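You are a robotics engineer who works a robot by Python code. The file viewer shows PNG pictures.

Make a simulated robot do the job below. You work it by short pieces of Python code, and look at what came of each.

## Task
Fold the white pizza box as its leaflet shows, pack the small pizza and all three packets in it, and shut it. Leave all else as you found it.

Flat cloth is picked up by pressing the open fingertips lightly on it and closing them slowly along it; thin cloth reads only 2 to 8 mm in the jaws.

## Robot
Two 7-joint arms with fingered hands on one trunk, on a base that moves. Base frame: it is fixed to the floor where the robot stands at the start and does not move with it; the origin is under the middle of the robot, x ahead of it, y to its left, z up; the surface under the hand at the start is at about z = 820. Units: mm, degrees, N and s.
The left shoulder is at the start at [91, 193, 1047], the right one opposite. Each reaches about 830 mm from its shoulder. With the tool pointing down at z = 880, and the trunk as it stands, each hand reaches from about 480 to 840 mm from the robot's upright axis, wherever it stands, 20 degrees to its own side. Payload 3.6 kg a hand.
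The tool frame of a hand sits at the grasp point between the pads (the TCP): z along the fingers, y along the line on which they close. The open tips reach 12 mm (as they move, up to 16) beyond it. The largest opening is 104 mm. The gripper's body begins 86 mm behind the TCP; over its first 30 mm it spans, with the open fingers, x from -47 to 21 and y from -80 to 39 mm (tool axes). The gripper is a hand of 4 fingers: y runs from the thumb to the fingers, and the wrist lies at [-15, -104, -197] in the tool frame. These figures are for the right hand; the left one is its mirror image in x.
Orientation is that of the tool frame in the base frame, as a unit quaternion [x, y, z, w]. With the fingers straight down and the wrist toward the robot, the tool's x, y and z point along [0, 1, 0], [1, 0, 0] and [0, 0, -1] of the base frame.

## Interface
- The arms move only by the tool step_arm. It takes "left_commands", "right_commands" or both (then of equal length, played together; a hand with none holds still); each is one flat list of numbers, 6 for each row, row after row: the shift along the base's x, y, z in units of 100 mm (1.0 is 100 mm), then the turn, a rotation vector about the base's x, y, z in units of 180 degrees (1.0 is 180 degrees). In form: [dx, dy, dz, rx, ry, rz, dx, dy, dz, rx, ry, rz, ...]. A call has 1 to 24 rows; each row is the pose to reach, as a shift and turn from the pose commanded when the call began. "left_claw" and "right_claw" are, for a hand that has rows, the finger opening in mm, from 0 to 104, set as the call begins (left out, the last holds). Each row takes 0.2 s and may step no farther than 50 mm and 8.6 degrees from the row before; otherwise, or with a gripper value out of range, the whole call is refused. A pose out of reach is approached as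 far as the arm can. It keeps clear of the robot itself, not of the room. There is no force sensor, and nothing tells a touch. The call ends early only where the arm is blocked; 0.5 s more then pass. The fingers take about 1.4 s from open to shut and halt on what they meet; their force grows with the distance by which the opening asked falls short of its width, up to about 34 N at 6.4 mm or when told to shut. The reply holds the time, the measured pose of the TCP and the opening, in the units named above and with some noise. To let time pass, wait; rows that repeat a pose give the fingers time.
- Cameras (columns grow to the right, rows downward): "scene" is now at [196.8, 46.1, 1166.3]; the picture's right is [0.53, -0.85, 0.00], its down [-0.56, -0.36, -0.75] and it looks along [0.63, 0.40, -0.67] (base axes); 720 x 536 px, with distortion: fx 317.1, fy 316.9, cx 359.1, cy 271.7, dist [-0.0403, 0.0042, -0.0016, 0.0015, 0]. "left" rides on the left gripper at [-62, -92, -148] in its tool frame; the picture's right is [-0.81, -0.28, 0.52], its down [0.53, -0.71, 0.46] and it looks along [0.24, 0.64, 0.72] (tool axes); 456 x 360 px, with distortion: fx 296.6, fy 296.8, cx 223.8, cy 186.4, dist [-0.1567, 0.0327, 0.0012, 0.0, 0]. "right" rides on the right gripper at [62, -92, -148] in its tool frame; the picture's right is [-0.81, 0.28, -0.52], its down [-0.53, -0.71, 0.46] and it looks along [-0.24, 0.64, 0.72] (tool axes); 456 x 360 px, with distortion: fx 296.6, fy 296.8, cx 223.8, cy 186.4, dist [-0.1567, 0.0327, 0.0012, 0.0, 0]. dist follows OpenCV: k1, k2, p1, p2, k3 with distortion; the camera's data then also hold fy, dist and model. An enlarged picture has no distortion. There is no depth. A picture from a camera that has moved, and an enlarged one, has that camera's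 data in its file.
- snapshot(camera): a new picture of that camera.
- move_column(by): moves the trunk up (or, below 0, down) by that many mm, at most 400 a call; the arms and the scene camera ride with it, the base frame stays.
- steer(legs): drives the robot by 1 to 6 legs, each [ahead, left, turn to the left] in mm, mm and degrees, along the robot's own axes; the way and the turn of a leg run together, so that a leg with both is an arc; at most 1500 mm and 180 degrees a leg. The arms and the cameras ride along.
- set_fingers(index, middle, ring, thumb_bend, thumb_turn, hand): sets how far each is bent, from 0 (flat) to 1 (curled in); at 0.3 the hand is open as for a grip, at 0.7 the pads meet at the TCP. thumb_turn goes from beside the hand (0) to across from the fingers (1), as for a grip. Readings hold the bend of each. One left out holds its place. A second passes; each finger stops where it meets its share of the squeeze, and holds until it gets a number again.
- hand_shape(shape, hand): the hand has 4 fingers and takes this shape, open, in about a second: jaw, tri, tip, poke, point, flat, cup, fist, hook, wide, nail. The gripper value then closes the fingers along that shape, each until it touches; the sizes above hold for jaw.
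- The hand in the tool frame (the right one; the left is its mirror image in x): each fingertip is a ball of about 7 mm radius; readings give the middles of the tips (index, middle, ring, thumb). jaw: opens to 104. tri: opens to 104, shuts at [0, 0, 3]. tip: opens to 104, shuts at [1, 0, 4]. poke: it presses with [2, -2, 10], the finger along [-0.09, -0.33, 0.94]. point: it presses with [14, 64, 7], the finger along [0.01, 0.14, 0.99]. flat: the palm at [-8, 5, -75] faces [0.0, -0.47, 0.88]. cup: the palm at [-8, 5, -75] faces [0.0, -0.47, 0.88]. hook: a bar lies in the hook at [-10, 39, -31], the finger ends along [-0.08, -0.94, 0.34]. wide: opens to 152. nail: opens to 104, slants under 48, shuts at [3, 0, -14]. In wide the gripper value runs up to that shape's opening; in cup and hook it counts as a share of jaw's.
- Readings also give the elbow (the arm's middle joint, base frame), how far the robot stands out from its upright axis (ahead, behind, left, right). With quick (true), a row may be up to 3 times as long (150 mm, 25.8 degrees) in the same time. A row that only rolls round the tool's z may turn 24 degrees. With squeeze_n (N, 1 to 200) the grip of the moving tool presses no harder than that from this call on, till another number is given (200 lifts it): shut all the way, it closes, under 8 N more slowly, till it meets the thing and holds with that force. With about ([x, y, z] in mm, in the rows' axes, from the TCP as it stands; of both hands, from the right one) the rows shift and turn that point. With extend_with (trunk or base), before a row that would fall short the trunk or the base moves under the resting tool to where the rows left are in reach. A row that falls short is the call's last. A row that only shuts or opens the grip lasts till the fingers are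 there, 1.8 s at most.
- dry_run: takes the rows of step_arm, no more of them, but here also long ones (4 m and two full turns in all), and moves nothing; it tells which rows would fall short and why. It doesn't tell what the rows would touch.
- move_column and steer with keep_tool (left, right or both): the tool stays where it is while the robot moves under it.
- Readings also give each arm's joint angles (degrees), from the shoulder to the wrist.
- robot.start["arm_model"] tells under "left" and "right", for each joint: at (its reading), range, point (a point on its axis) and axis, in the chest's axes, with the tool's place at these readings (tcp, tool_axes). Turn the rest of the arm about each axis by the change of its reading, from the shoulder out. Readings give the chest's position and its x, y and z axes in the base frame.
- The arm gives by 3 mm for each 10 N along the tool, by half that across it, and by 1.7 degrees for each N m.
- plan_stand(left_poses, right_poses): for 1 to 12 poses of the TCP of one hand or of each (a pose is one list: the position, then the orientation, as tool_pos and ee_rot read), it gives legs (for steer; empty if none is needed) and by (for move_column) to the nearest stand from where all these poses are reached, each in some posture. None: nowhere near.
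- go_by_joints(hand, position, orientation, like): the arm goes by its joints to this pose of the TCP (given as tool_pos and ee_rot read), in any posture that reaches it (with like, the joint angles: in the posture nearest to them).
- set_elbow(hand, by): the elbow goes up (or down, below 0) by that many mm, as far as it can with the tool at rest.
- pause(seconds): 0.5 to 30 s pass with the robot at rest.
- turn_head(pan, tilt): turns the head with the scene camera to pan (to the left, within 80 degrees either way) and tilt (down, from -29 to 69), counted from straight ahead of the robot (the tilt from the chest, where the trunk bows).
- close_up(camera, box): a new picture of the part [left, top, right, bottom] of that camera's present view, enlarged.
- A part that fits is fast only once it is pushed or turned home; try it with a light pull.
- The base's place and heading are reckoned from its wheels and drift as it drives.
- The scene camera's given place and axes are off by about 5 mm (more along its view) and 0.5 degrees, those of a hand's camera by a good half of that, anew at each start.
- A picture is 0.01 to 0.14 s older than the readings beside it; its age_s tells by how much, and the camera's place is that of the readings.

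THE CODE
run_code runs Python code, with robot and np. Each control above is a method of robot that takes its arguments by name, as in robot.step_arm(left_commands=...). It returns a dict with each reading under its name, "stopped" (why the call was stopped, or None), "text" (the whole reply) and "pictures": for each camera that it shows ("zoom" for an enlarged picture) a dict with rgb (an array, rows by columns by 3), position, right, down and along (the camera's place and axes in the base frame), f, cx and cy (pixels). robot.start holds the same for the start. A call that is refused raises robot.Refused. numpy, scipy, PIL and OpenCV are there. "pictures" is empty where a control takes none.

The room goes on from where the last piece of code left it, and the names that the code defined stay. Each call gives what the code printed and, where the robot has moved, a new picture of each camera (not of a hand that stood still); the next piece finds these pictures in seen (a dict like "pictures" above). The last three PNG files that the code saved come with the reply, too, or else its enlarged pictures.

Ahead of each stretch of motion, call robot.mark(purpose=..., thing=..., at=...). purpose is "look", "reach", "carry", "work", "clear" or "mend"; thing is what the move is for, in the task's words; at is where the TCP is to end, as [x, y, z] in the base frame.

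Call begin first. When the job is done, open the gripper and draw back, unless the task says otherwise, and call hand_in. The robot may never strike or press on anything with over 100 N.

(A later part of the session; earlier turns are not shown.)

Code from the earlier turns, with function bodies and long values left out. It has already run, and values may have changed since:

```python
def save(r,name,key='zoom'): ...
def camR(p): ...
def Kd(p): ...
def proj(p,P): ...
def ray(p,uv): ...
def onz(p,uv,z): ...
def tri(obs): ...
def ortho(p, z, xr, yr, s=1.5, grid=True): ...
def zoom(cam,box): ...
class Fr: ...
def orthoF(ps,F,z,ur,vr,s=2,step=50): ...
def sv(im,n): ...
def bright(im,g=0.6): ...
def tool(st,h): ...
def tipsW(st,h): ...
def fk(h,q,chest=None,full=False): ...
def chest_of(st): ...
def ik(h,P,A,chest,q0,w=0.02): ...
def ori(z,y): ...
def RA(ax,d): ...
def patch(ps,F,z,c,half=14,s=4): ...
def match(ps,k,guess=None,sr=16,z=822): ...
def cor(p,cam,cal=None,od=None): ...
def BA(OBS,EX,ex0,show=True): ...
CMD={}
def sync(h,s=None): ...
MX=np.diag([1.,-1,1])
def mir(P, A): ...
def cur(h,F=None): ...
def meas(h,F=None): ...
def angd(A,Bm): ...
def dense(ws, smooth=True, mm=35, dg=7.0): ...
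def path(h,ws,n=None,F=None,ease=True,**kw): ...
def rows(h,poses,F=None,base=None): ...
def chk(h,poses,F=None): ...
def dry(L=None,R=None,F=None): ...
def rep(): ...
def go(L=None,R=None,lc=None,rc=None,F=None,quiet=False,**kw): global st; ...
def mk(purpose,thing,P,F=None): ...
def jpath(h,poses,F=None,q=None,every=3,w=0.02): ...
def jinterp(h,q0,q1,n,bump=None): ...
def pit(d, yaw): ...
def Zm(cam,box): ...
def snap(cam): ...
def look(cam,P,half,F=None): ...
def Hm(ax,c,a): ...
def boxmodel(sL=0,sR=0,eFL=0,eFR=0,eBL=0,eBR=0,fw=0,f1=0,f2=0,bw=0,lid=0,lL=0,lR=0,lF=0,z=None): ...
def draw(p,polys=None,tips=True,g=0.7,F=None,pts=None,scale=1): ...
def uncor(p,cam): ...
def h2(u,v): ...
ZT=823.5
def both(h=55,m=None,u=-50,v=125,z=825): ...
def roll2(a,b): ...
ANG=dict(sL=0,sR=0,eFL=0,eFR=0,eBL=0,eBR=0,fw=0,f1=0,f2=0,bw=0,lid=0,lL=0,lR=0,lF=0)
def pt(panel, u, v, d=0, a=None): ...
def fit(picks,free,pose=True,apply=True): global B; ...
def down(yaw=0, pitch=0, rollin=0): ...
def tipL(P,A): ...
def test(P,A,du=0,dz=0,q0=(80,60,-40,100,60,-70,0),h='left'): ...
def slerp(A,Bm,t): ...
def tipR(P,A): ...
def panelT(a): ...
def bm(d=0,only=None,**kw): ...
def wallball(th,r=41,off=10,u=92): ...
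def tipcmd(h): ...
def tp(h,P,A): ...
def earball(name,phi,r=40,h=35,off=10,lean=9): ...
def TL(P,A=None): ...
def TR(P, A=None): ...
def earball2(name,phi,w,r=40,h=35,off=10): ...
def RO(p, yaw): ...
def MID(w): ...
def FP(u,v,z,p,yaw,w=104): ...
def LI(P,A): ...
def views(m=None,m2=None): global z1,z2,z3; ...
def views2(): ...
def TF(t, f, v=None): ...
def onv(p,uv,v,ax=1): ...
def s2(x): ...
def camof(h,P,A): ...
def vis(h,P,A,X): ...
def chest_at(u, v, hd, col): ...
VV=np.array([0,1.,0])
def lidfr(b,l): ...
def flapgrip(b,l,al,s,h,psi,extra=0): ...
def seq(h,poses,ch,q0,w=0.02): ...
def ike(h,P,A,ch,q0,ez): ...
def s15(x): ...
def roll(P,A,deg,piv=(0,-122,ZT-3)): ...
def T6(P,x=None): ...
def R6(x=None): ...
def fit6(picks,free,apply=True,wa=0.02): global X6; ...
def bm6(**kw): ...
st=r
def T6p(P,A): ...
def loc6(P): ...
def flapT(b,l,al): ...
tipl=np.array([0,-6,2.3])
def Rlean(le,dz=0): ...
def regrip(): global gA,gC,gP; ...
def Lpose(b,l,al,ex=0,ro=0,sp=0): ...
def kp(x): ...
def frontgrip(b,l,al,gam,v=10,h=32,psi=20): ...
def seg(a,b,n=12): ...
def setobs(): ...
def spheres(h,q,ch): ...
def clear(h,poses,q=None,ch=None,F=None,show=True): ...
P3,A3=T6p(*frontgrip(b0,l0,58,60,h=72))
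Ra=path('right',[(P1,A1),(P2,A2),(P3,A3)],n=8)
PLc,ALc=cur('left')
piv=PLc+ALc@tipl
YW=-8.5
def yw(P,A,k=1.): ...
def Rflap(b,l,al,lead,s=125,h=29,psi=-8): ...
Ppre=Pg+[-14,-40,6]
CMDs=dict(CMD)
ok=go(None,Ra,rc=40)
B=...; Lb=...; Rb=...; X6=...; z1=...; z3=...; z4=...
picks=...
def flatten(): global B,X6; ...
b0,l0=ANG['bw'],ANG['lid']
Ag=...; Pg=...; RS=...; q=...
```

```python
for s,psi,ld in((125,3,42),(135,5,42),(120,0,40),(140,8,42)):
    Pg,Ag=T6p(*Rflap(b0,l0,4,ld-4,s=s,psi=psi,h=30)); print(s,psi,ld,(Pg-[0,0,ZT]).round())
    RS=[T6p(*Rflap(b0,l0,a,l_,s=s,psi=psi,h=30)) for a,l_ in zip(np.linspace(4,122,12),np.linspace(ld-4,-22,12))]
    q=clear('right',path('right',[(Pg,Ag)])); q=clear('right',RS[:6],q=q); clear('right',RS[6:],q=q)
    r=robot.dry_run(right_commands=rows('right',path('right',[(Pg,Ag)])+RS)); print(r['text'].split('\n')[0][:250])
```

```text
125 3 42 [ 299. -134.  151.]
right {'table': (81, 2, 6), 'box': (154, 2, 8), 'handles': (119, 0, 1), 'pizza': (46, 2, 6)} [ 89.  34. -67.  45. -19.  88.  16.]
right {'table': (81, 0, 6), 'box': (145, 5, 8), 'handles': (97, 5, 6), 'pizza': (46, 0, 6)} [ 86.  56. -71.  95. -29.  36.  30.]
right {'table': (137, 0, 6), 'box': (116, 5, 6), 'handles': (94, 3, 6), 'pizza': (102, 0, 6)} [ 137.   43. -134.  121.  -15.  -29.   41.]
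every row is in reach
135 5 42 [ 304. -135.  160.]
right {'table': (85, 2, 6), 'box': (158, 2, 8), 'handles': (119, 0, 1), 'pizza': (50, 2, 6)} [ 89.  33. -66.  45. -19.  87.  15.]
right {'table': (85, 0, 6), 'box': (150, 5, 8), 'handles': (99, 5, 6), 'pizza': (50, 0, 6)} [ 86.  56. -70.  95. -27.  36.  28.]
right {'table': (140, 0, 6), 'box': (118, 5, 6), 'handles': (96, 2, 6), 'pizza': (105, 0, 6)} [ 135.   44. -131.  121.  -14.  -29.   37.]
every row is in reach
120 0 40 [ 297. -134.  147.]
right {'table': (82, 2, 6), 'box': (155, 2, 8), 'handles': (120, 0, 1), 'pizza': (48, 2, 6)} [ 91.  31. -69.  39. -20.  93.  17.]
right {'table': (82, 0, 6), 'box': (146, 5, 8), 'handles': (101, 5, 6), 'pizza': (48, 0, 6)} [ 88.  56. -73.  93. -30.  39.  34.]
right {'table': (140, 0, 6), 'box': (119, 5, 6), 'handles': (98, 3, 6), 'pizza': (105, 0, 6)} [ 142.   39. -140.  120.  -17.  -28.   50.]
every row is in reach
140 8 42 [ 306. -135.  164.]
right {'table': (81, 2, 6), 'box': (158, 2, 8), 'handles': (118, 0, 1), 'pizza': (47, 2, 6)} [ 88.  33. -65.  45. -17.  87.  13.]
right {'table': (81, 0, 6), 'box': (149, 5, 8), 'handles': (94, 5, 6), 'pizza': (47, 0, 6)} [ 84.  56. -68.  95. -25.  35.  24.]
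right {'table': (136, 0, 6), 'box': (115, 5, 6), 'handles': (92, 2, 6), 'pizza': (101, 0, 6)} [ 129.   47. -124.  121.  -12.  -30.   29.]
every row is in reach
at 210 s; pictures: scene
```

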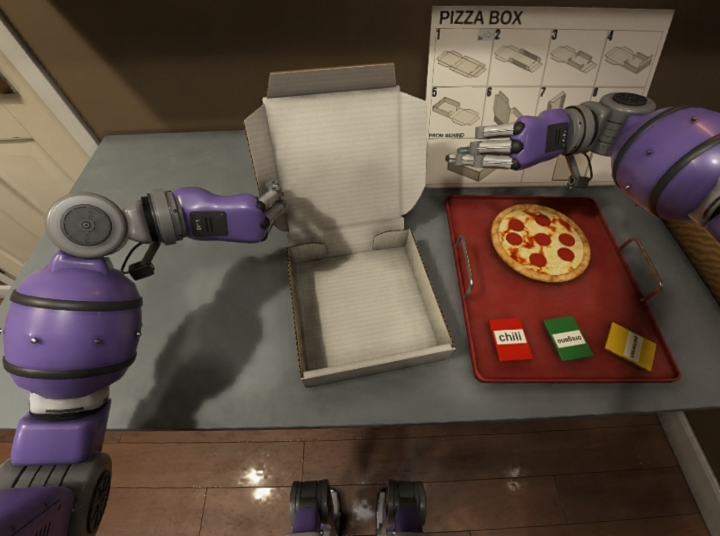

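```python
Pg,Ag=T6p(*Rflap(b0,l0,3,37,s=125,psi=3,h=29))
R=path('right',[(Pg+[-4,-36,2],slerp(cur('right')[1],Ag,0.9)),(Pg,Ag)],n=5); clear('right',R)
mk('reach',"lid's right flap",Pg)
go(None,R)
print(np.array([B.l(t) for t in tipsW(st,'right')]).round(1)-[0,0,ZT])
z1=look('scene',Pg,110); sv(draw(z1,bm6(),tips=True,scale=1.5),'a.png')
z3=snap('right'); sv(draw(z3,bm6(),tips=True,scale=2,g=0.6),'b.png')
```

```text
right {'table': (78, 4, 6), 'box': (154, 4, 8), 'handles': (118, 0, 1), 'pizza': (44, 4, 6)} [ 90.  31. -67.  39. -19.  92.  15.]
left P [253.9 107.  938. ] err [-0.8 -0.7  3.6] 0.5 w 0.0 q [  31   23    3  118   78  -70 -120] el [-86. 372. 904.]
right P [ 301.1 -133.3  974. ] err [ 1.7  0.3 -0.4] 0.2 w 44.1 q [ 90  30 -67  37 -20  93  15] el [  -9. -292. 1072.]
[[ 284.1 -112.4  160.3]
 [ 280.1 -173.6  169.1]
 [ 284.4 -182.4  184.5]
 [ 323.2 -149.   137.7]]
at 212 s; pictures: scene, right, a.png, b.png
```

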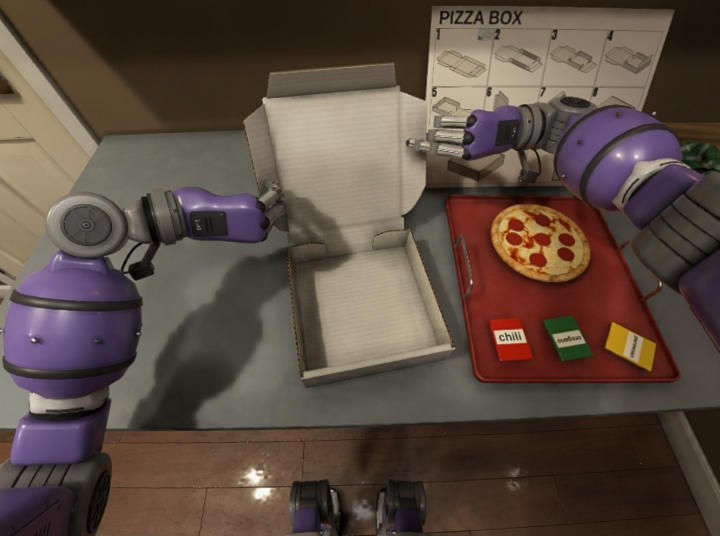

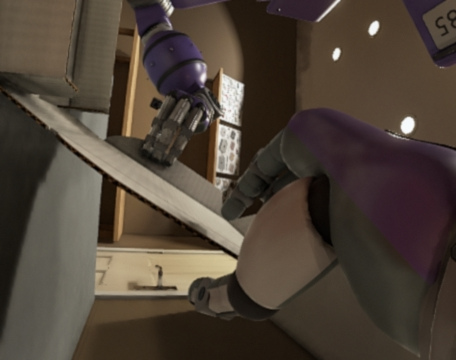

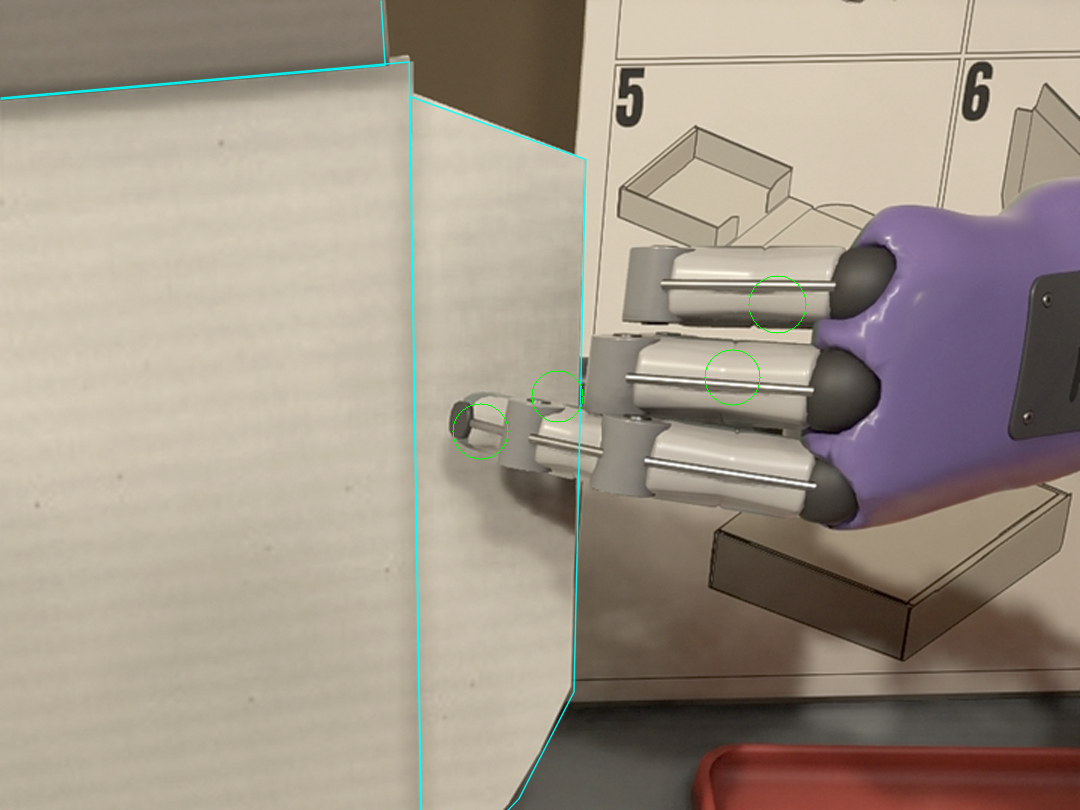

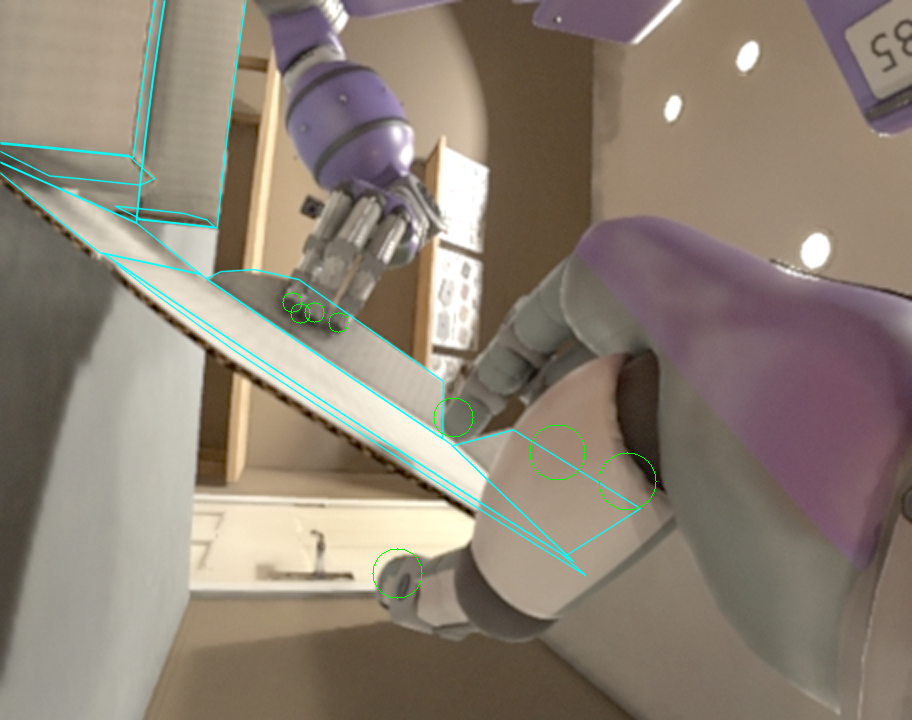

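```python
go(None,[cur('right')],rc=0)
print(st['right_fingertips'],st['right_bend'])
print(np.array([B.l(t) for t in tipsW(st,'right')]).round(1)-[0,0,ZT])
z1=Zm('scene',(215,40,505,405)); sv(draw(z1,bm6(),tips=True,scale=1.5),'a.png')
z3=snap('right'); sv(draw(z3,bm6(),tips=True,scale=2,g=0.6),'b.png')
z5=look('scene',Pg,60); sv(draw(z5,bm6(),tips=True,scale=1),'c.png')
```

```text
left P [254.6 106.9 938. ] err [-0.1 -0.7  3.6] 0.6 w 0.0 q [  31   23    3  118   78  -70 -120] el [-81. 370. 901.]
right P [ 301.  -132.6  974.3] err [ 1.6  1.  -0.1] 0.4 w 5.9 q [ 90  29 -67  37 -20  94  15] el [ -12. -294. 1068.]
[[0.9, 8.4, 2.3], [-8.3, -3.1, -51.2], [-25.3, -7.1, -58.1], [-0.2, -5.5, 1.0]] [0.69, 0.95, 0.97, 0.69, 1.0]
[[ 296.3 -125.5  152.7]
 [ 277.2 -174.8  169.7]
 [ 283.8 -183.7  184.9]
 [ 305.4 -135.3  148.6]]
at 214 s; pictures: scene, right, a.png, b.png, c.png
```

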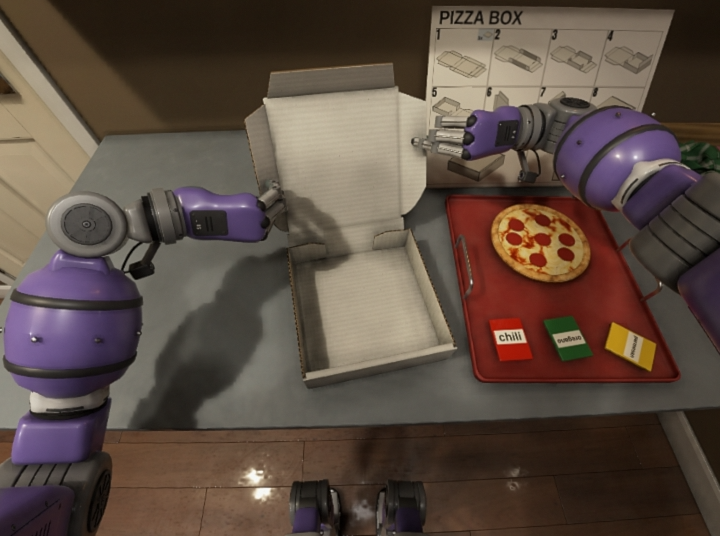

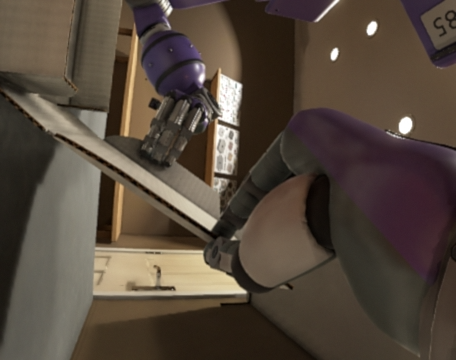

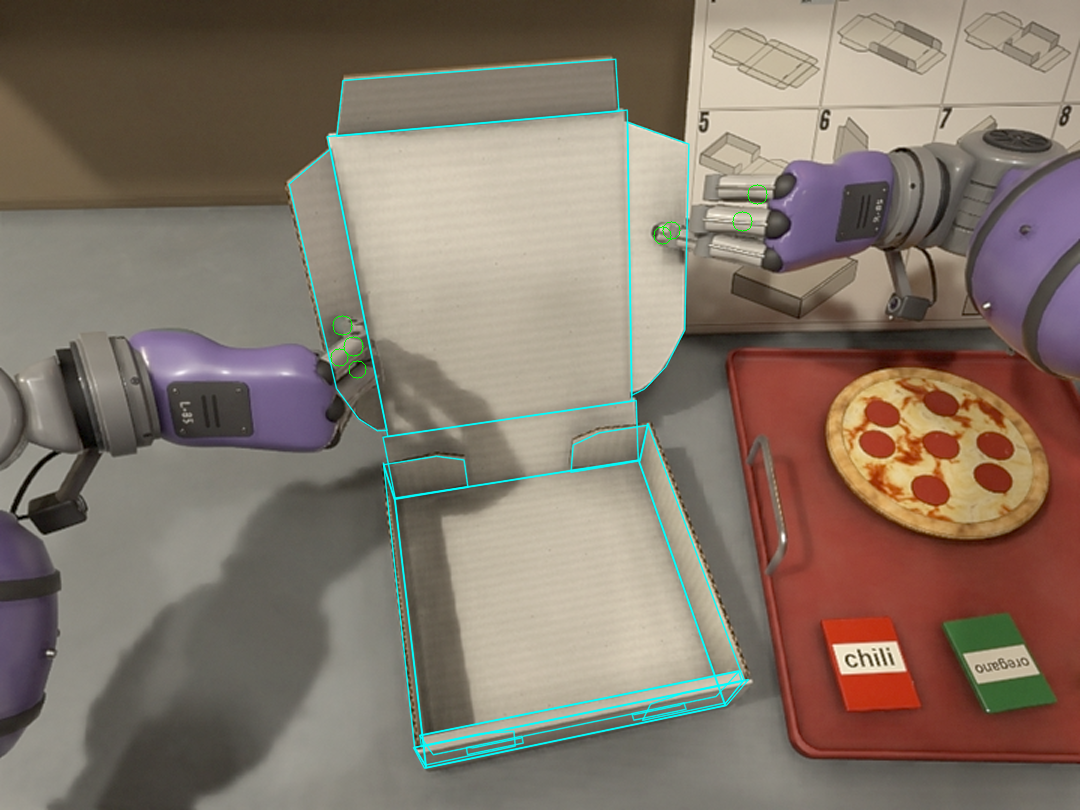

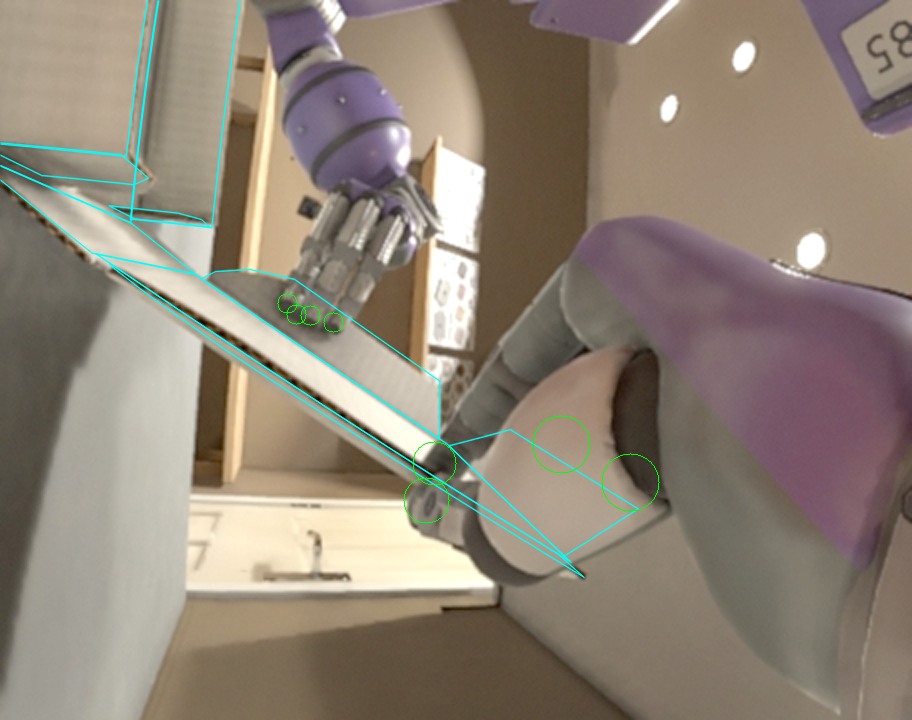

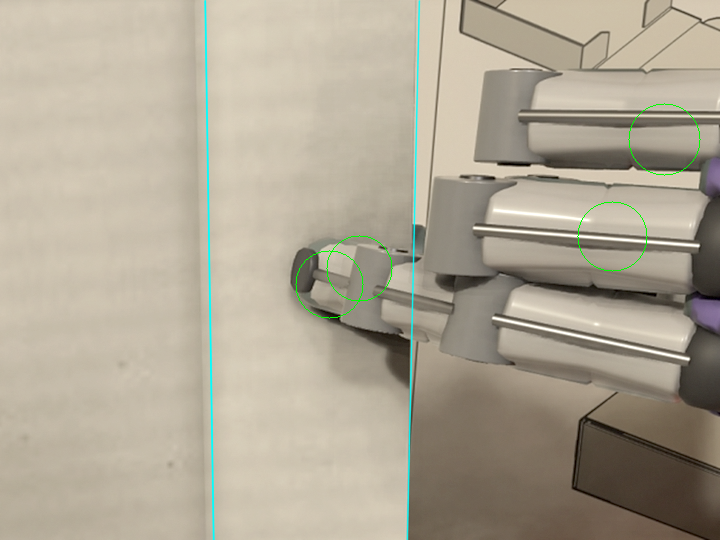

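```python
PLm,ALm=meas('left'); o,Fm=flapT(b0,l0,ANG['lL']); gCL=Fm.T@(loc6(PLm+ALm@tipl)-o); print('L grip',gCL.round(1))
PRm,ARm=meas('right'); tipr=np.array([0.3,1.4,1.7]); o,Fm=flapT(b0,l0,12); gCR=Fm.T@(MX@loc6(PRm+ARm@tipr)-o); print('R grip',gCR.round(1))
PLc,ALc=cur('left'); PRc,ARc=cur('right')
def gp(g,al): o,Fm=flapT(b0,l0,al); return o+Fm@g
eL=PLc+ALc@tipl-T6(gp(gCL,ANG['lL'])); eR=PRc+ARc@tipr-T6(MX@gp(gCR,12)); print(eL,eR)
piv=np.array([213,0,ZT]); YW=-11
def side(t,alL,alR,ov,gL=95,gR=92):
    k=np.clip((t-0.1)/0.9,0,1); k=k*k*(3-2*k); x=X6*(1-k)
    cL=T6(gp(gCL,alL),x)+eL-ov*VV; cR=T6(MX@gp(gCR,alR),x)+eR+ov*VV
    AL=slerp(ALc,flapgrip(b0,l0,gL,60,22,-4)[1],np.clip((t-0.2)/0.8,0,1)); AR=slerp(ARc,Rflap(b0,l0,gR,0,psi=0)[1],t)
    return yw(cL-AL@tipl,AL,k),yw(cR-AR@tipr,AR,k)
ts=np.linspace(0,1,12)[1:]
LR=[side(t,np.interp(t,[0,0.4,1],[ANG['lL'],ANG['lL']+2,116]),np.interp(t,[0,1],[12,122]),8*t**0.7) for t in ts]
L=[a for a,b in LR]; R=[b for a,b in LR]
print(chk('left',L),chk('right',R)); clear('left',L); clear('right',R); dry(L,R)
print([(p[0]-[0,0,ZT]).round() for p in L[::2]]); print([(p[0]-[0,0,ZT]).round() for p in R[::2]])
```

```text
L grip [67.6 23.  -1.9]
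R grip [125.2  28.3  -3.7]
[ 0.1  0.7 -3.6] [-1.6 -1.   0.1]
[5.6 4.1] [7.1 6.3]
left {'table': (35, 10, 5), 'box': (87, 9, 8), 'handles': (266, 10, 8), 'pizza': (340, 10, 8)} [ 34.   7.  -9. 127.  30. -73. -86.]
right {'table': (88, 0, 6), 'box': (119, 10, 6), 'handles': (95, 7, 6), 'pizza': (53, 0, 6)} [  73.   50.  -57.  125. -147.   44.  144.]
every row is in reach
left fingertips at the last pose, as now bent (base frame): [[572.0, 489.0, 927.0], [579.0, 494.0, 942.0], [581.0, 498.0, 959.0], [568.0, 501.0, 933.0]]
right fingertips at the last pose, as now bent (base frame): [[651.0, 362.0, 985.0], [613.0, 337.0, 1020.0], [615.0, 334.0, 1039.0], [654.0, 349.0, 987.0]]
[array([255., 106., 111.]), array([257., 103., 111.]), array([261.,  98., 111.]), array([263.,  87., 111.]), array([266.,  77., 110.]), array([268.,  67., 109.])]
[array([ 295., -131.,  153.]), array([ 285., -127.,  158.]), array([ 273., -120.,  163.]), array([ 263., -111.,  165.]), array([ 259., -101.,  166.]), array([261., -92., 165.])]
at 214 s; pictures: scene
```

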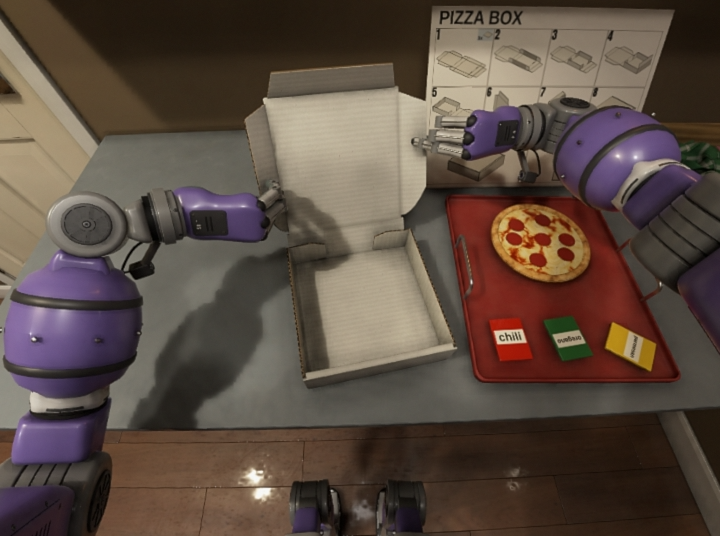

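```python
mk('work',"lid's side flaps, fold in",R[-1][0])
go(L[:8],R[:8])
print(st['right_bend'],st['left_bend'])
clear('left',L[8:]); clear('right',R[8:])
z1=Zm('scene',(195,40,505,405)); sv(draw(z1,None,tips=True,scale=1.5),'a.png')
```

```text
left P [264.8  83.8 935.7] err [-0.   1.7  1.6] 0.6 w 0.0 q [ 33  16  -4 125  49 -69 -96] el [-81. 334. 890.]
right P [ 261.  -108.2  989.9] err [ 0.9 -1.8  0.3] 0.9 w 4.0 q [ 117   60 -111  116  -44   -2   58] el [-113. -402. 1178.]
[0.7, 1.0, 1.0, 0.69, 1.0] [0.71, 0.72, 0.73, 0.65, 1.0]
left {'table': (34, 2, 5), 'box': (87, 1, 8), 'handles': (266, 2, 8), 'pizza': (340, 2, 8)} [ 35.   8.  -9. 127.  31. -72. -85.]
right {'table': (157, 0, 6), 'box': (119, 2, 6), 'handles': (96, 0, 6), 'pizza': (137, 0, 6)} [ 141.   42. -138.  125.  -13.  -33.   47.]
at 216 s; pictures: scene, right, left, a.png
```

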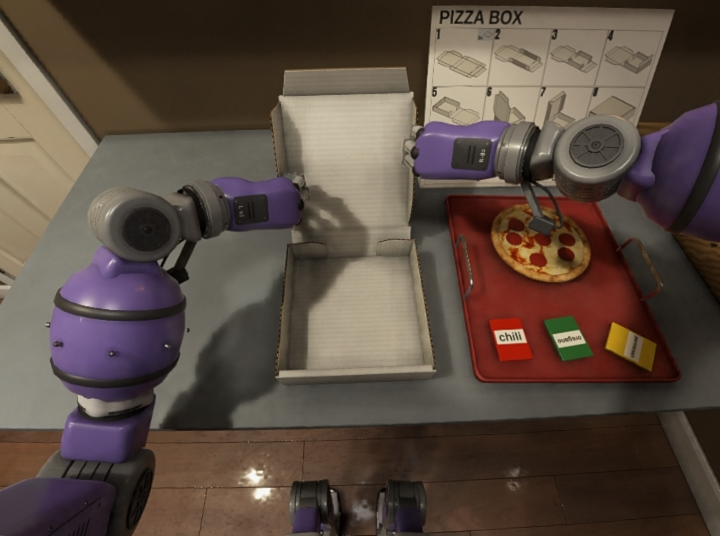

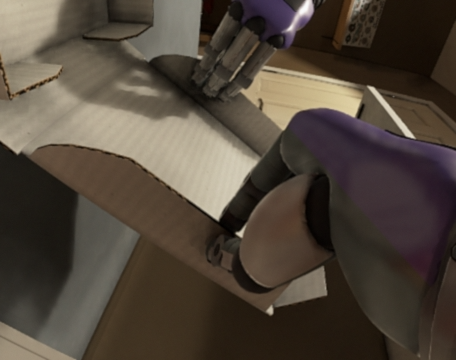

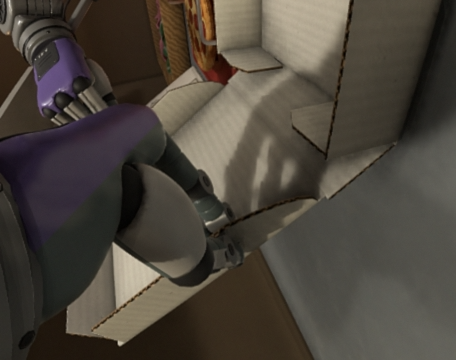

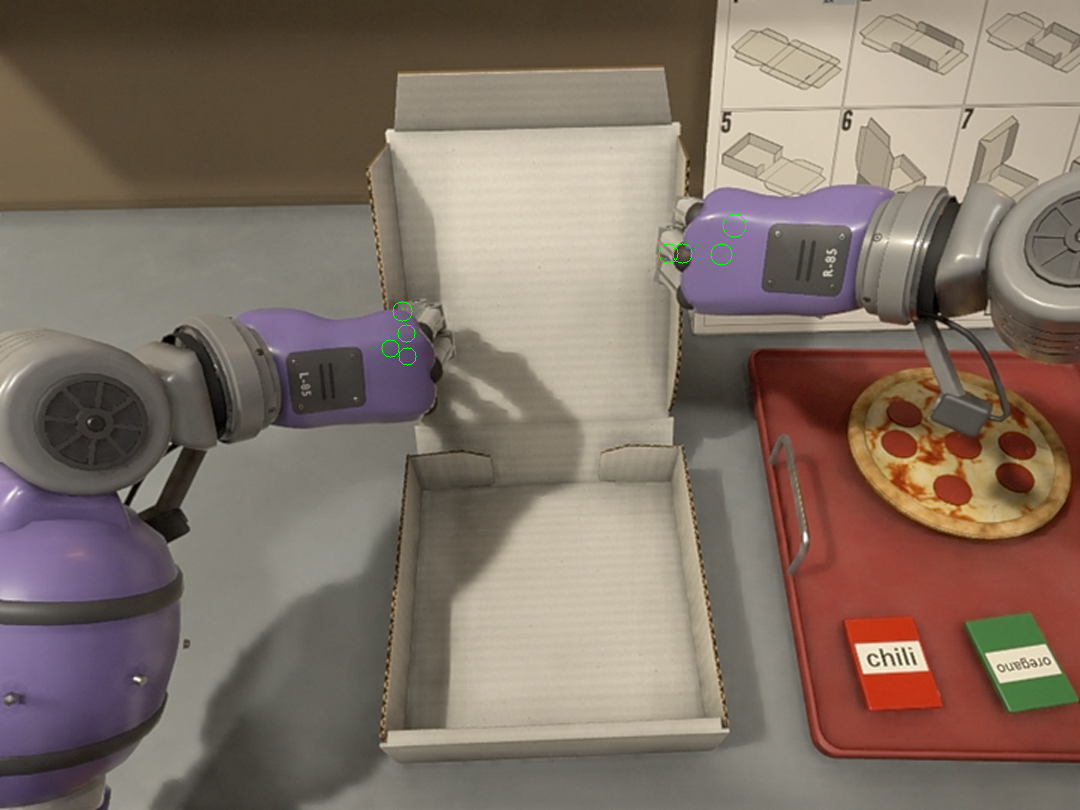

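```python
go(L[8:],R[8:])
print(st['right_bend'],st['left_bend'])
o=yw((0,0,ZT),np.eye(3))[0]; Bo=B; B=Fr(B.w([o[0],o[1],0]),B.ang+YW); X6=np.zeros(6); ANG.update(lL=116,lR=122); setobs()
z1=Zm('scene',(195,40,505,405)); sv(draw(z1,bm(),tips=True,scale=1.5),'a.png')
z3=snap('right'); sv(draw(z3,bm6(),tips=True,scale=2,g=0.6),'b.png')
z4=snap('left'); sv(draw(z4,bm6(),tips=True,scale=2,g=0.6),'c.png')
```

```text
left P [269.2  71.  932.5] err [ 0.8  3.9 -0.1] 0.9 w 0.0 q [ 35  13 -12 127  30 -70 -80] el [-72. 313. 889.]
right P [263.8 -96.7 988.2] err [ 3.1 -5.2 -0.6] 1.1 w 3.7 q [ 140   44 -137  125  -12  -34   45] el [ -55. -358. 1261.]
[0.7, 1.0, 1.0, 0.69, 1.0] [0.72, 0.72, 0.73, 0.64, 1.0]
at 217 s; pictures: scene, right, left, a.png, b.png, c.png
```

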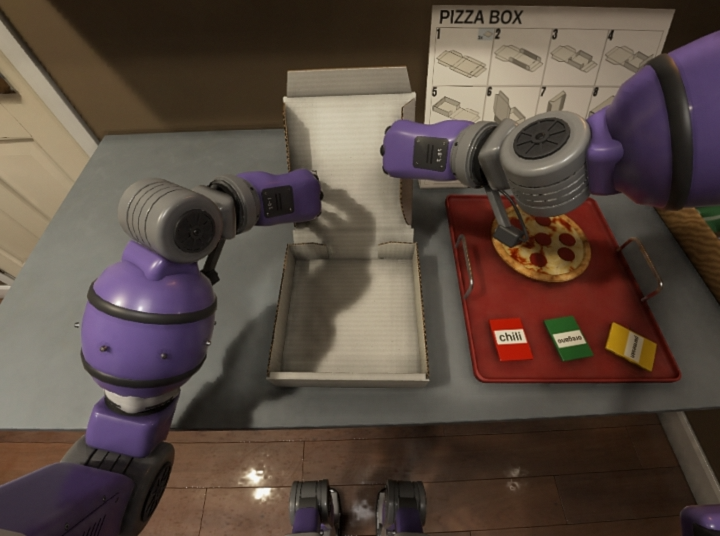

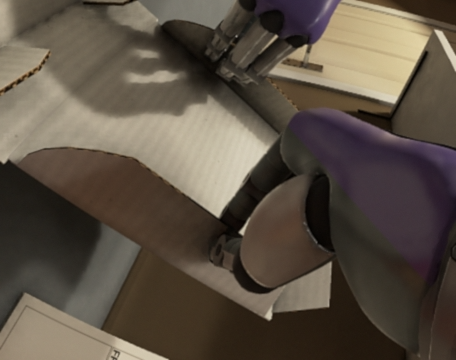

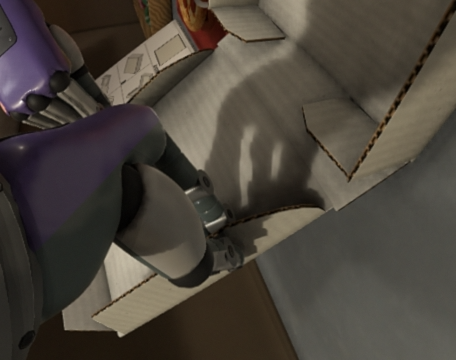

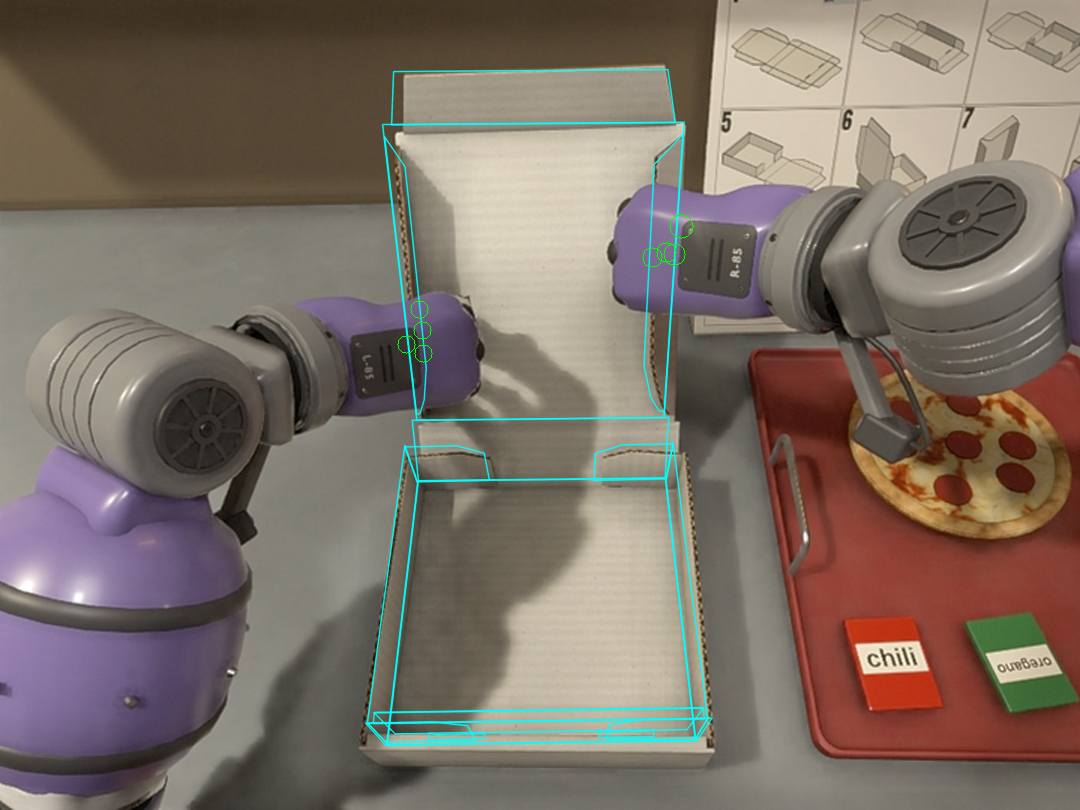

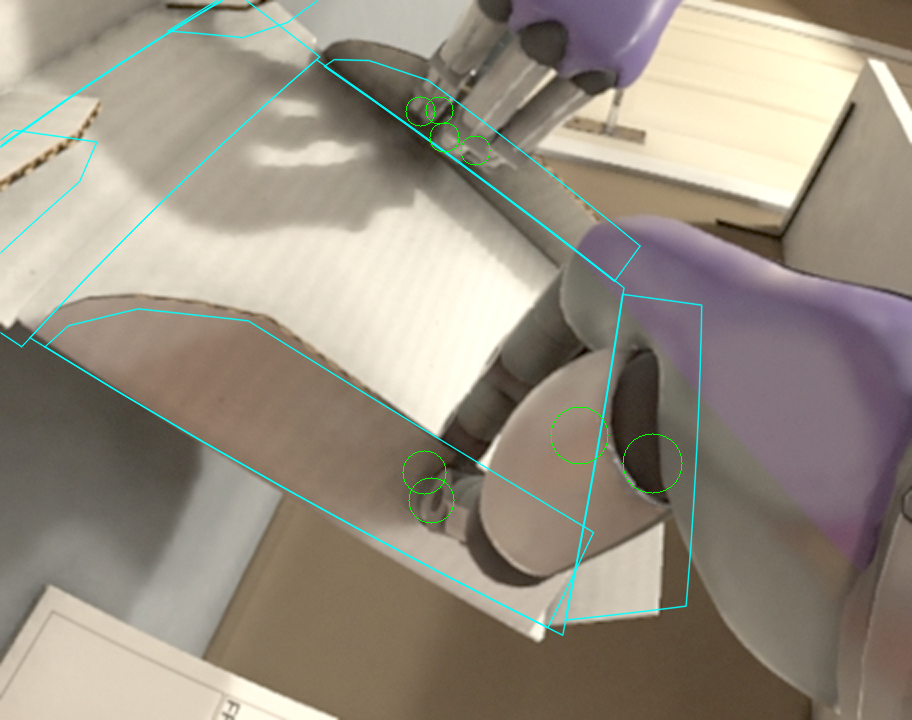

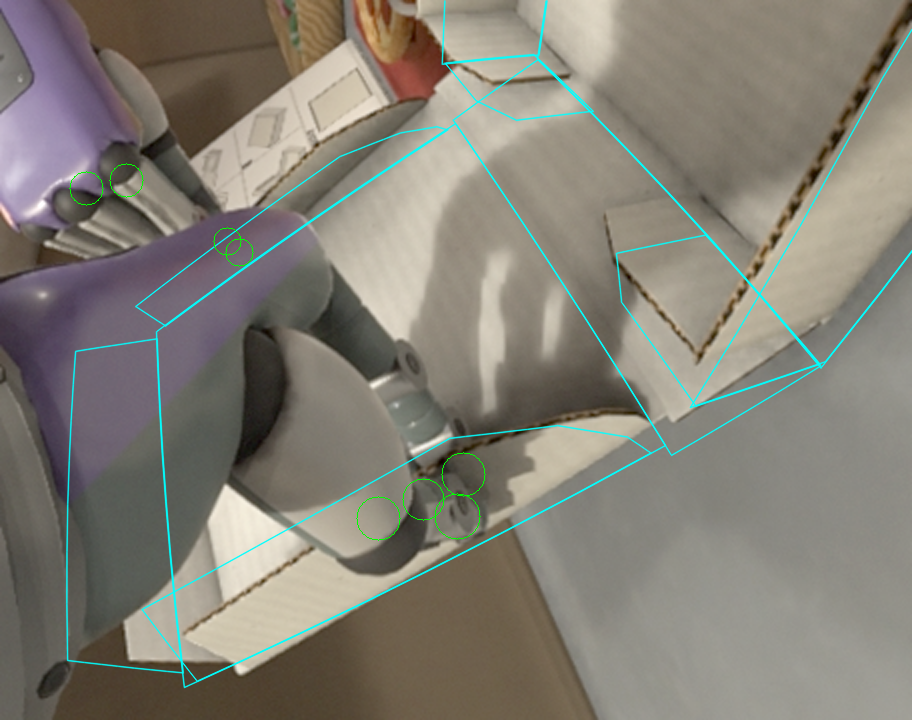

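```python
picks=[(z1,s15((404,76)),('lF',512,81,1.5)),(z1,s15((664,66)),('lF',512,-81,1.5)),(z1,s15((394,133)),('lid',469,98.3)),(z1,s15((685,123)),('lid',469,-98.3)),(z1,s15((656,161)),('lR',445.5,-141,1.5)),(z1,s15((397,168)),('lL',445.5,141,1.5)),
(z1,s15((363,744)),('sL',1,153.5,1.5)),(z1,s15((711,745)),('sR',1,-153.5,1.5)),(z1,s15((682,455)),('sR',210.5,-153.5,1.5)),(z1,s15((407,456)),('sL',210.5,153.5,1.5)),(z1,s15((680,422)),('bw',265,-102)),
(z3,s2((541,641)),('lid',469,-98.3,1.5)),(z3,s2((660,614)),('lF',512,-81,1.5)),(z3,s2((273,321)),('lR',318,-141,1.5)),(z3,s2((20,320)),('lid',265,-98.3,0)),
(z4,s2((676,420)),('bw',265,102,1.5)),(z4,s2((698,359)),('sL',210.5,153.5,1.5)),(z4,s2((186,637)),('lL',445.5,141,1.5)),(z4,s2((242,674)),('lid',469,98.3,1.5)),(z4,s2((129,658)),('lF',512,81,1.5))]
fit6(picks,['bw','lid','lL','lF','lR'],wa=0.02); rep()
for m in[('floor',213,102,3),('floor',213,-102,3),('floor',0,102,3),('floor',0,-102,3)]: print(m,(T6(pt(*m))-[0,0,ZT]).round(1))
```

```text
X6 [-12.8  -4.1   1.3  -3.3  -2.1  -2.2] {'bw': np.float64(53.3), 'lid': np.float64(-3.1), 'lL': np.float64(105.1), 'lF': np.float64(52.9), 'lR': np.float64(122.4)} res [1.8 0.8 3.1 0.9 3.  1.1 1.1 2.1 3.3 1.2 1.8 1.7 1.4 2.  2.6 1.5 3.1 2.1 1.5 2.8]
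left P [254.7  80.5 932.5] err [ 0.1  4.  -0.1] 0.9 w 0.0 q [ 35  13 -12 127  30 -70 -80] el [-127.  253.  889.]
right P [281.3 -85.2 988.2] err [ 4.  -4.5 -0.6] 1.1 w 3.7 q [ 140   44 -137  125  -12  -34   45] el [  19. -402. 1261.]
('floor', 213, 102, 3) [204.2  93.4  -3.6]
('floor', 213, -102, 3) [ 196.1 -110.1    8.1]
('floor', 0, 102, 3) [ -8.5 101.5 -11.4]
('floor', 0, -102, 3) [ -16.6 -102.     0.2]
at 217 s; pictures: none, as the robot has not moved
```

```python
PLc,ALc=cur('left'); PRc,ARc=cur('right')
b1,l1=52,2
def gp1(g,al): o,Fm=flapT(b1,l1,al); return o+Fm@g
sh=np.array([-6,-3,0.])
def Lr(al,g,out=0):
    A=flapgrip(b1,l1,g,60,22,-4)[1]; o,Fm=flapT(b1,l1,al); return gp1(gCL,al)+sh+out*Fm[:,1]-A@tipl,A
def Rr(al,g,out=0):
    A=Rflap(b1,l1,g,0,psi=0)[1]; o,Fm=flapT(b1,l1,al); return MX@(gp1(gCR,al)+out*Fm[:,1])+sh-A@tipr,A
L1=path('left',[Lr(85,85),Lr(58,72)],n=4); R1=path('right',[Rr(95,86),Rr(66,78)],n=4)
print([(p[0]-[0,0,ZT]).round() for p in L1],[(p[0]-[0,0,ZT]).round() for p in R1],chk('left',L1),chk('right',R1))
L2=[L1[-1]]*2+[Lr(58,70,10),Lr(58,66,30),Lr(58,62,55)]; R2=[R1[-1]]*2+[Rr(66,76,10),Rr(66,74,28),Rr(66,72,50)]
clear('left',L1+L2); clear('right',R1+R2); dry(L1+L2,R1+R2)
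mk('clear',"lid's side flaps",R2[-1][0])
if go(L1,R1,quiet=True): go(L2,R2,lc=36,rc=36)
z1=Zm('scene',(195,40,505,405)); sv(draw(z1,None,tips=True,scale=1.5),'a.png')
z3=snap('right'); sv(draw(z3,None,tips=True,scale=2,g=0.6),'b.png')
z4=snap('left'); sv(draw(z4,None,tips=True,scale=2,g=0.6),'c.png')
```

```text
[array([256.,  85., 109.]), array([258.,  94., 109.]), array([260., 100., 109.]), array([261., 104., 108.])] [array([283., -92., 162.]), array([ 288., -103.,  159.]), array([ 291., -112.,  157.]), array([ 292., -118.,  156.])] [9.2 6.8] [12.9  4.6]
left {'table': (32, 0, 5), 'box': (96, 0, 8), 'handles': (285, 0, 8), 'pizza': (358, 0, 8)} [  39.   23.    8.  111.   90.  -83. -104.]
right {'table': (161, 3, 6), 'box': (137, 0, 6), 'handles': (106, 0, 6), 'pizza': (128, 3, 6)} [ 126.   68. -116.  116.  -18.   13.   40.]
every row is in reach
left fingertips at the last pose, as now bent (base frame): [[519.0, 532.0, 954.0], [530.0, 534.0, 967.0], [535.0, 539.0, 981.0], [523.0, 544.0, 956.0]]
right fingertips at the last pose, as now bent (base frame): [[649.0, 298.0, 1003.0], [622.0, 258.0, 1045.0], [628.0, 256.0, 1062.0], [654.0, 289.0, 1006.0]]
left P [223.  133.3 960.9] err [ 0.8 -0.7  1.8] 0.3 w 37.3 q [  38   26    6  112   91  -80 -104] el [-117.  328.  919.]
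right P [ 256.5 -138.  1005.8] err [ 1.3  0.4 -0.8] 0.4 w 36.7 q [ 126   68 -116  116  -18   13   40] el [ -67. -476. 1196.]
at 221 s; pictures: scene, right, left, a.png, b.png, c.png
```

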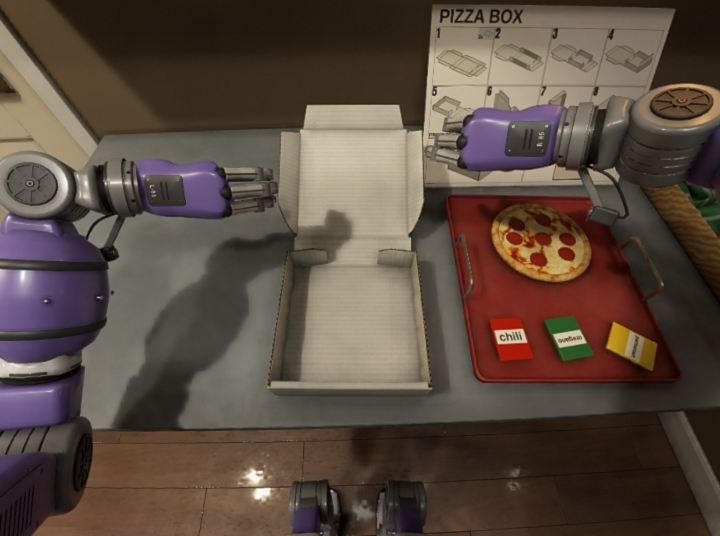

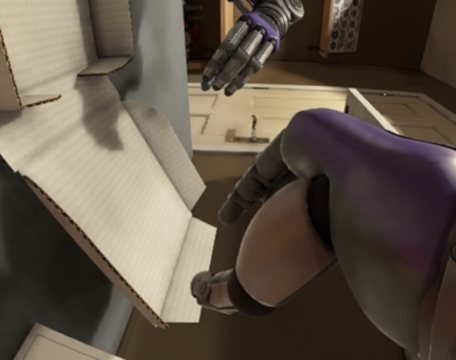

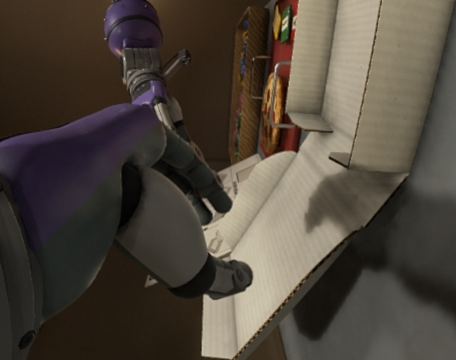

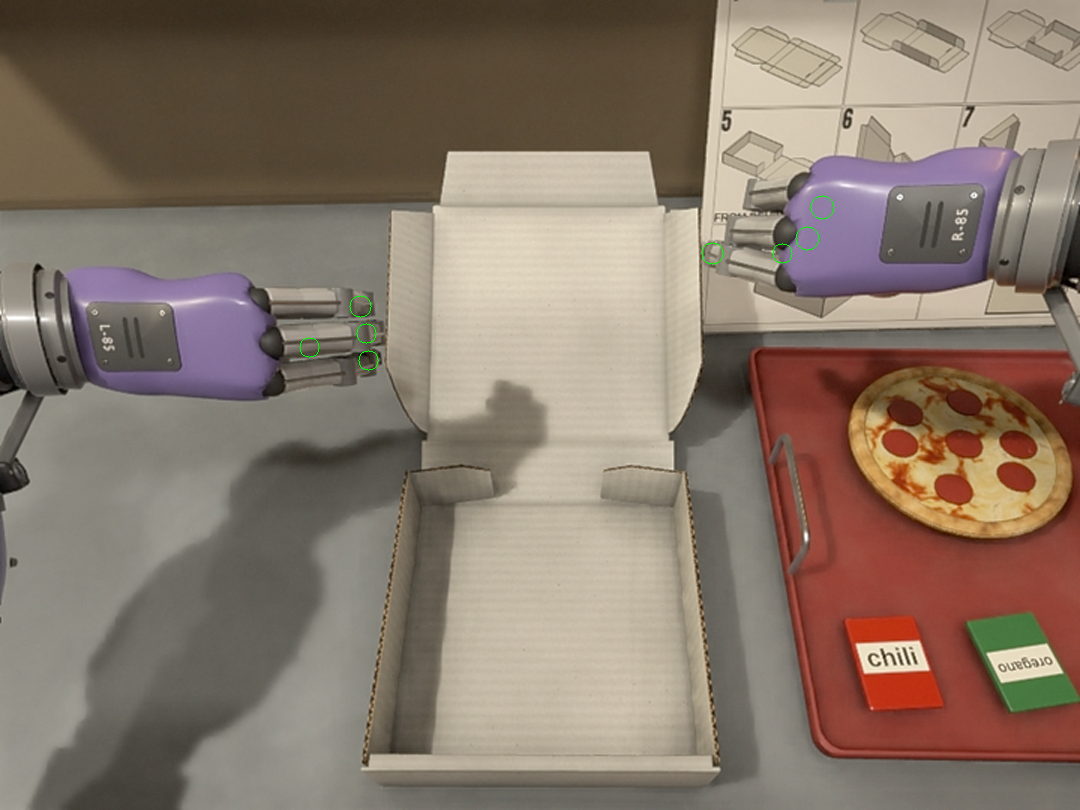

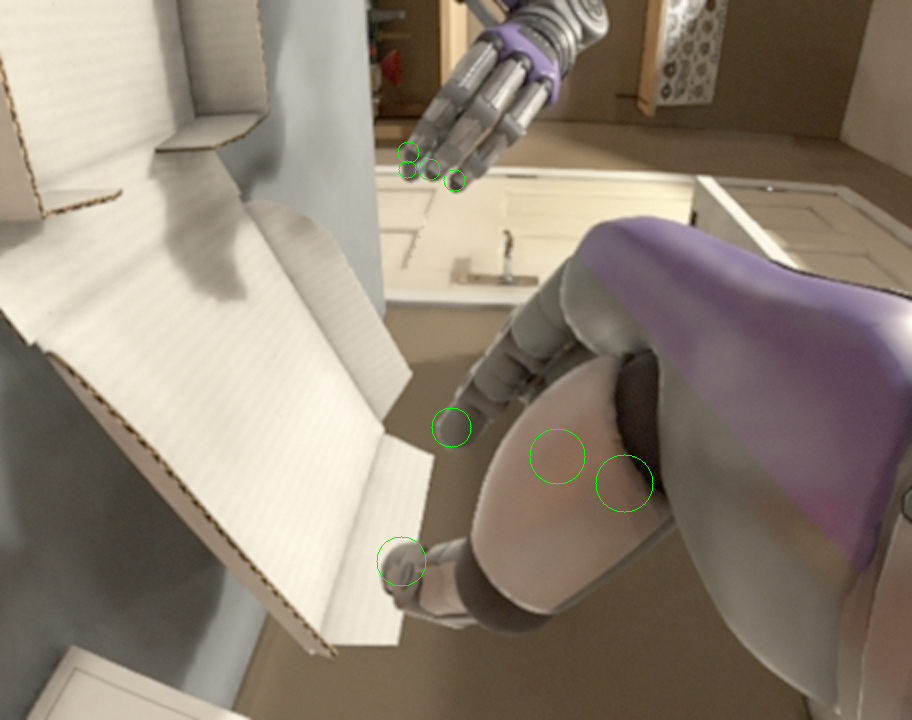

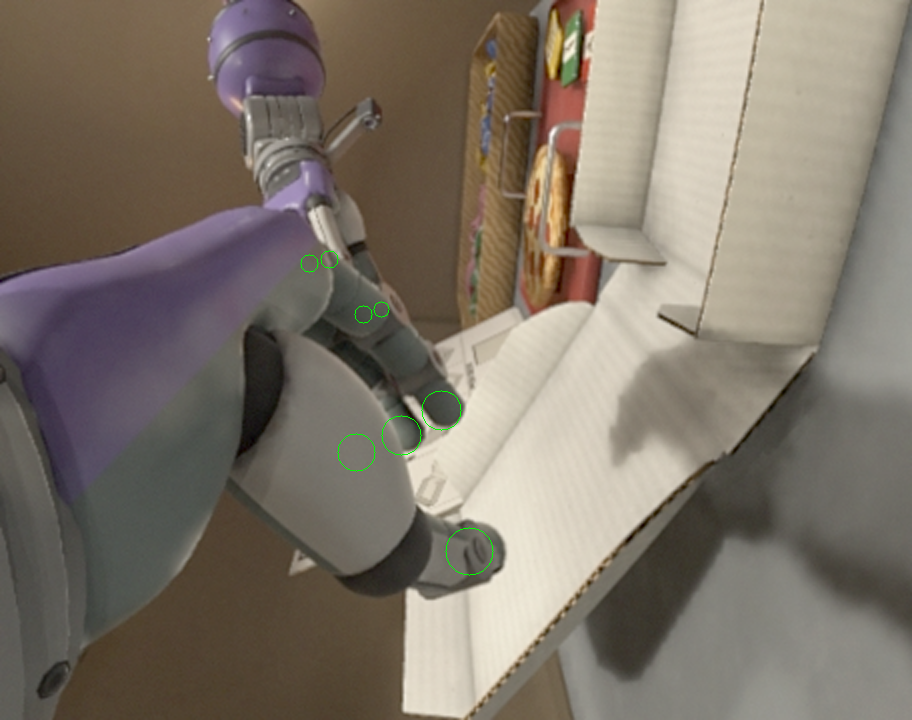

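```python
X6=np.array([-20,0,0,0,0,0.]); ANG.update(bw=38,lid=0,lL=50,lR=58,lF=50,eBL=88,eBR=88)
picks=[(z1,s15((449,152)),('lF',512,81,1.5)),(z1,s15((650,152)),('lF',512,-81,1.5)),(z1,s15((432,206)),('lid',469,98.3)),(z1,s15((665,205)),('lid',469,-98.3)),(z1,s15((699,209)),('lR',445.5,-141,1.5)),(z1,s15((391,211)),('lL',445.5,141,1.5)),
(z1,s15((364,765)),('sL',1,153.5,1.5)),(z1,s15((717,765)),('sR',1,-153.5,1.5)),(z1,s15((686,472)),('sR',210.5,-153.5,1.5)),(z1,s15((406,472)),('sL',210.5,153.5,1.5)),(z1,s15((675,440)),('bw',265,-102)),(z1,s15((421,440)),('bw',265,102)),
(z1,s15((492,470)),('eBL',270,142,1.5)),(z1,s15((603,470)),('eBR',270,-142,1.5)),
(z3,s2((334,656)),('lR',445.5,-141,1.5)),(z3,s2((400,645)),('lF',512,-81,1.5)),(z3,s2((433,457)),('lF',512,81,1.5)),(z3,s2((411,373)),('lL',445.5,141,1.5)),(z3,s2((42,214)),('sR',210.5,-153.5,1.5)),(z3,s2((265,113)),('sL',210.5,153.5,1.5)),
(z4,s2((815,349)),('bw',213,102,1.5)),(z4,s2((724,455)),('bw',265,102,1.5)),(z4,s2((699,335)),('sL',210.5,153.5,1.5)),(z4,s2((404,712)),('lF',512,81,1.5))]
fit6(picks,['bw','lid','lL','lF','lR','sL','sR','eBL','eBR'],wa=0.02); flatten(); X6[:]=0; setobs(); print(B.ang,B.o)
zp=Zm('scene',(475,190,605,287)); 
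zl=Zm('left',(235,60,315,160)); sv(draw(zl,None,tips=False,scale=2,g=0.6),'b.png')
zk=Zm('left',(255,0,315,48)); sv(draw(zk,None,tips=False,scale=2,g=0.6),'c.png'); sv(draw(zp,None,tips=False,scale=1.5),'a.png')
print(B.l(zl['position']))
```

```text
X6 [-27.2  -3.8  -0.6  -0.5   0.2  -1. ] {'bw': np.float64(29.4), 'lid': np.float64(-4.7), 'lL': np.float64(54.2), 'lF': np.float64(52.0), 'lR': np.float64(60.5), 'sL': np.float64(90.2), 'sR': np.float64(92.0), 'eBL': np.float64(81.0), 'eBR': np.float64(79.7)} res [1.7 1.6 2.1 1.4 1.6 0.7 1.3 1.5 1.2 1.2 1.9 2.9 1.5 0.2 1.3 2.3 1.8 1.  0.8 1.4 2.3 0.7 3.4 6. ]
20.345541314554207 [338. 315.   0.]
[141.3 293.7 969.6]
at 221 s; pictures: b.png, c.png, a.png
```

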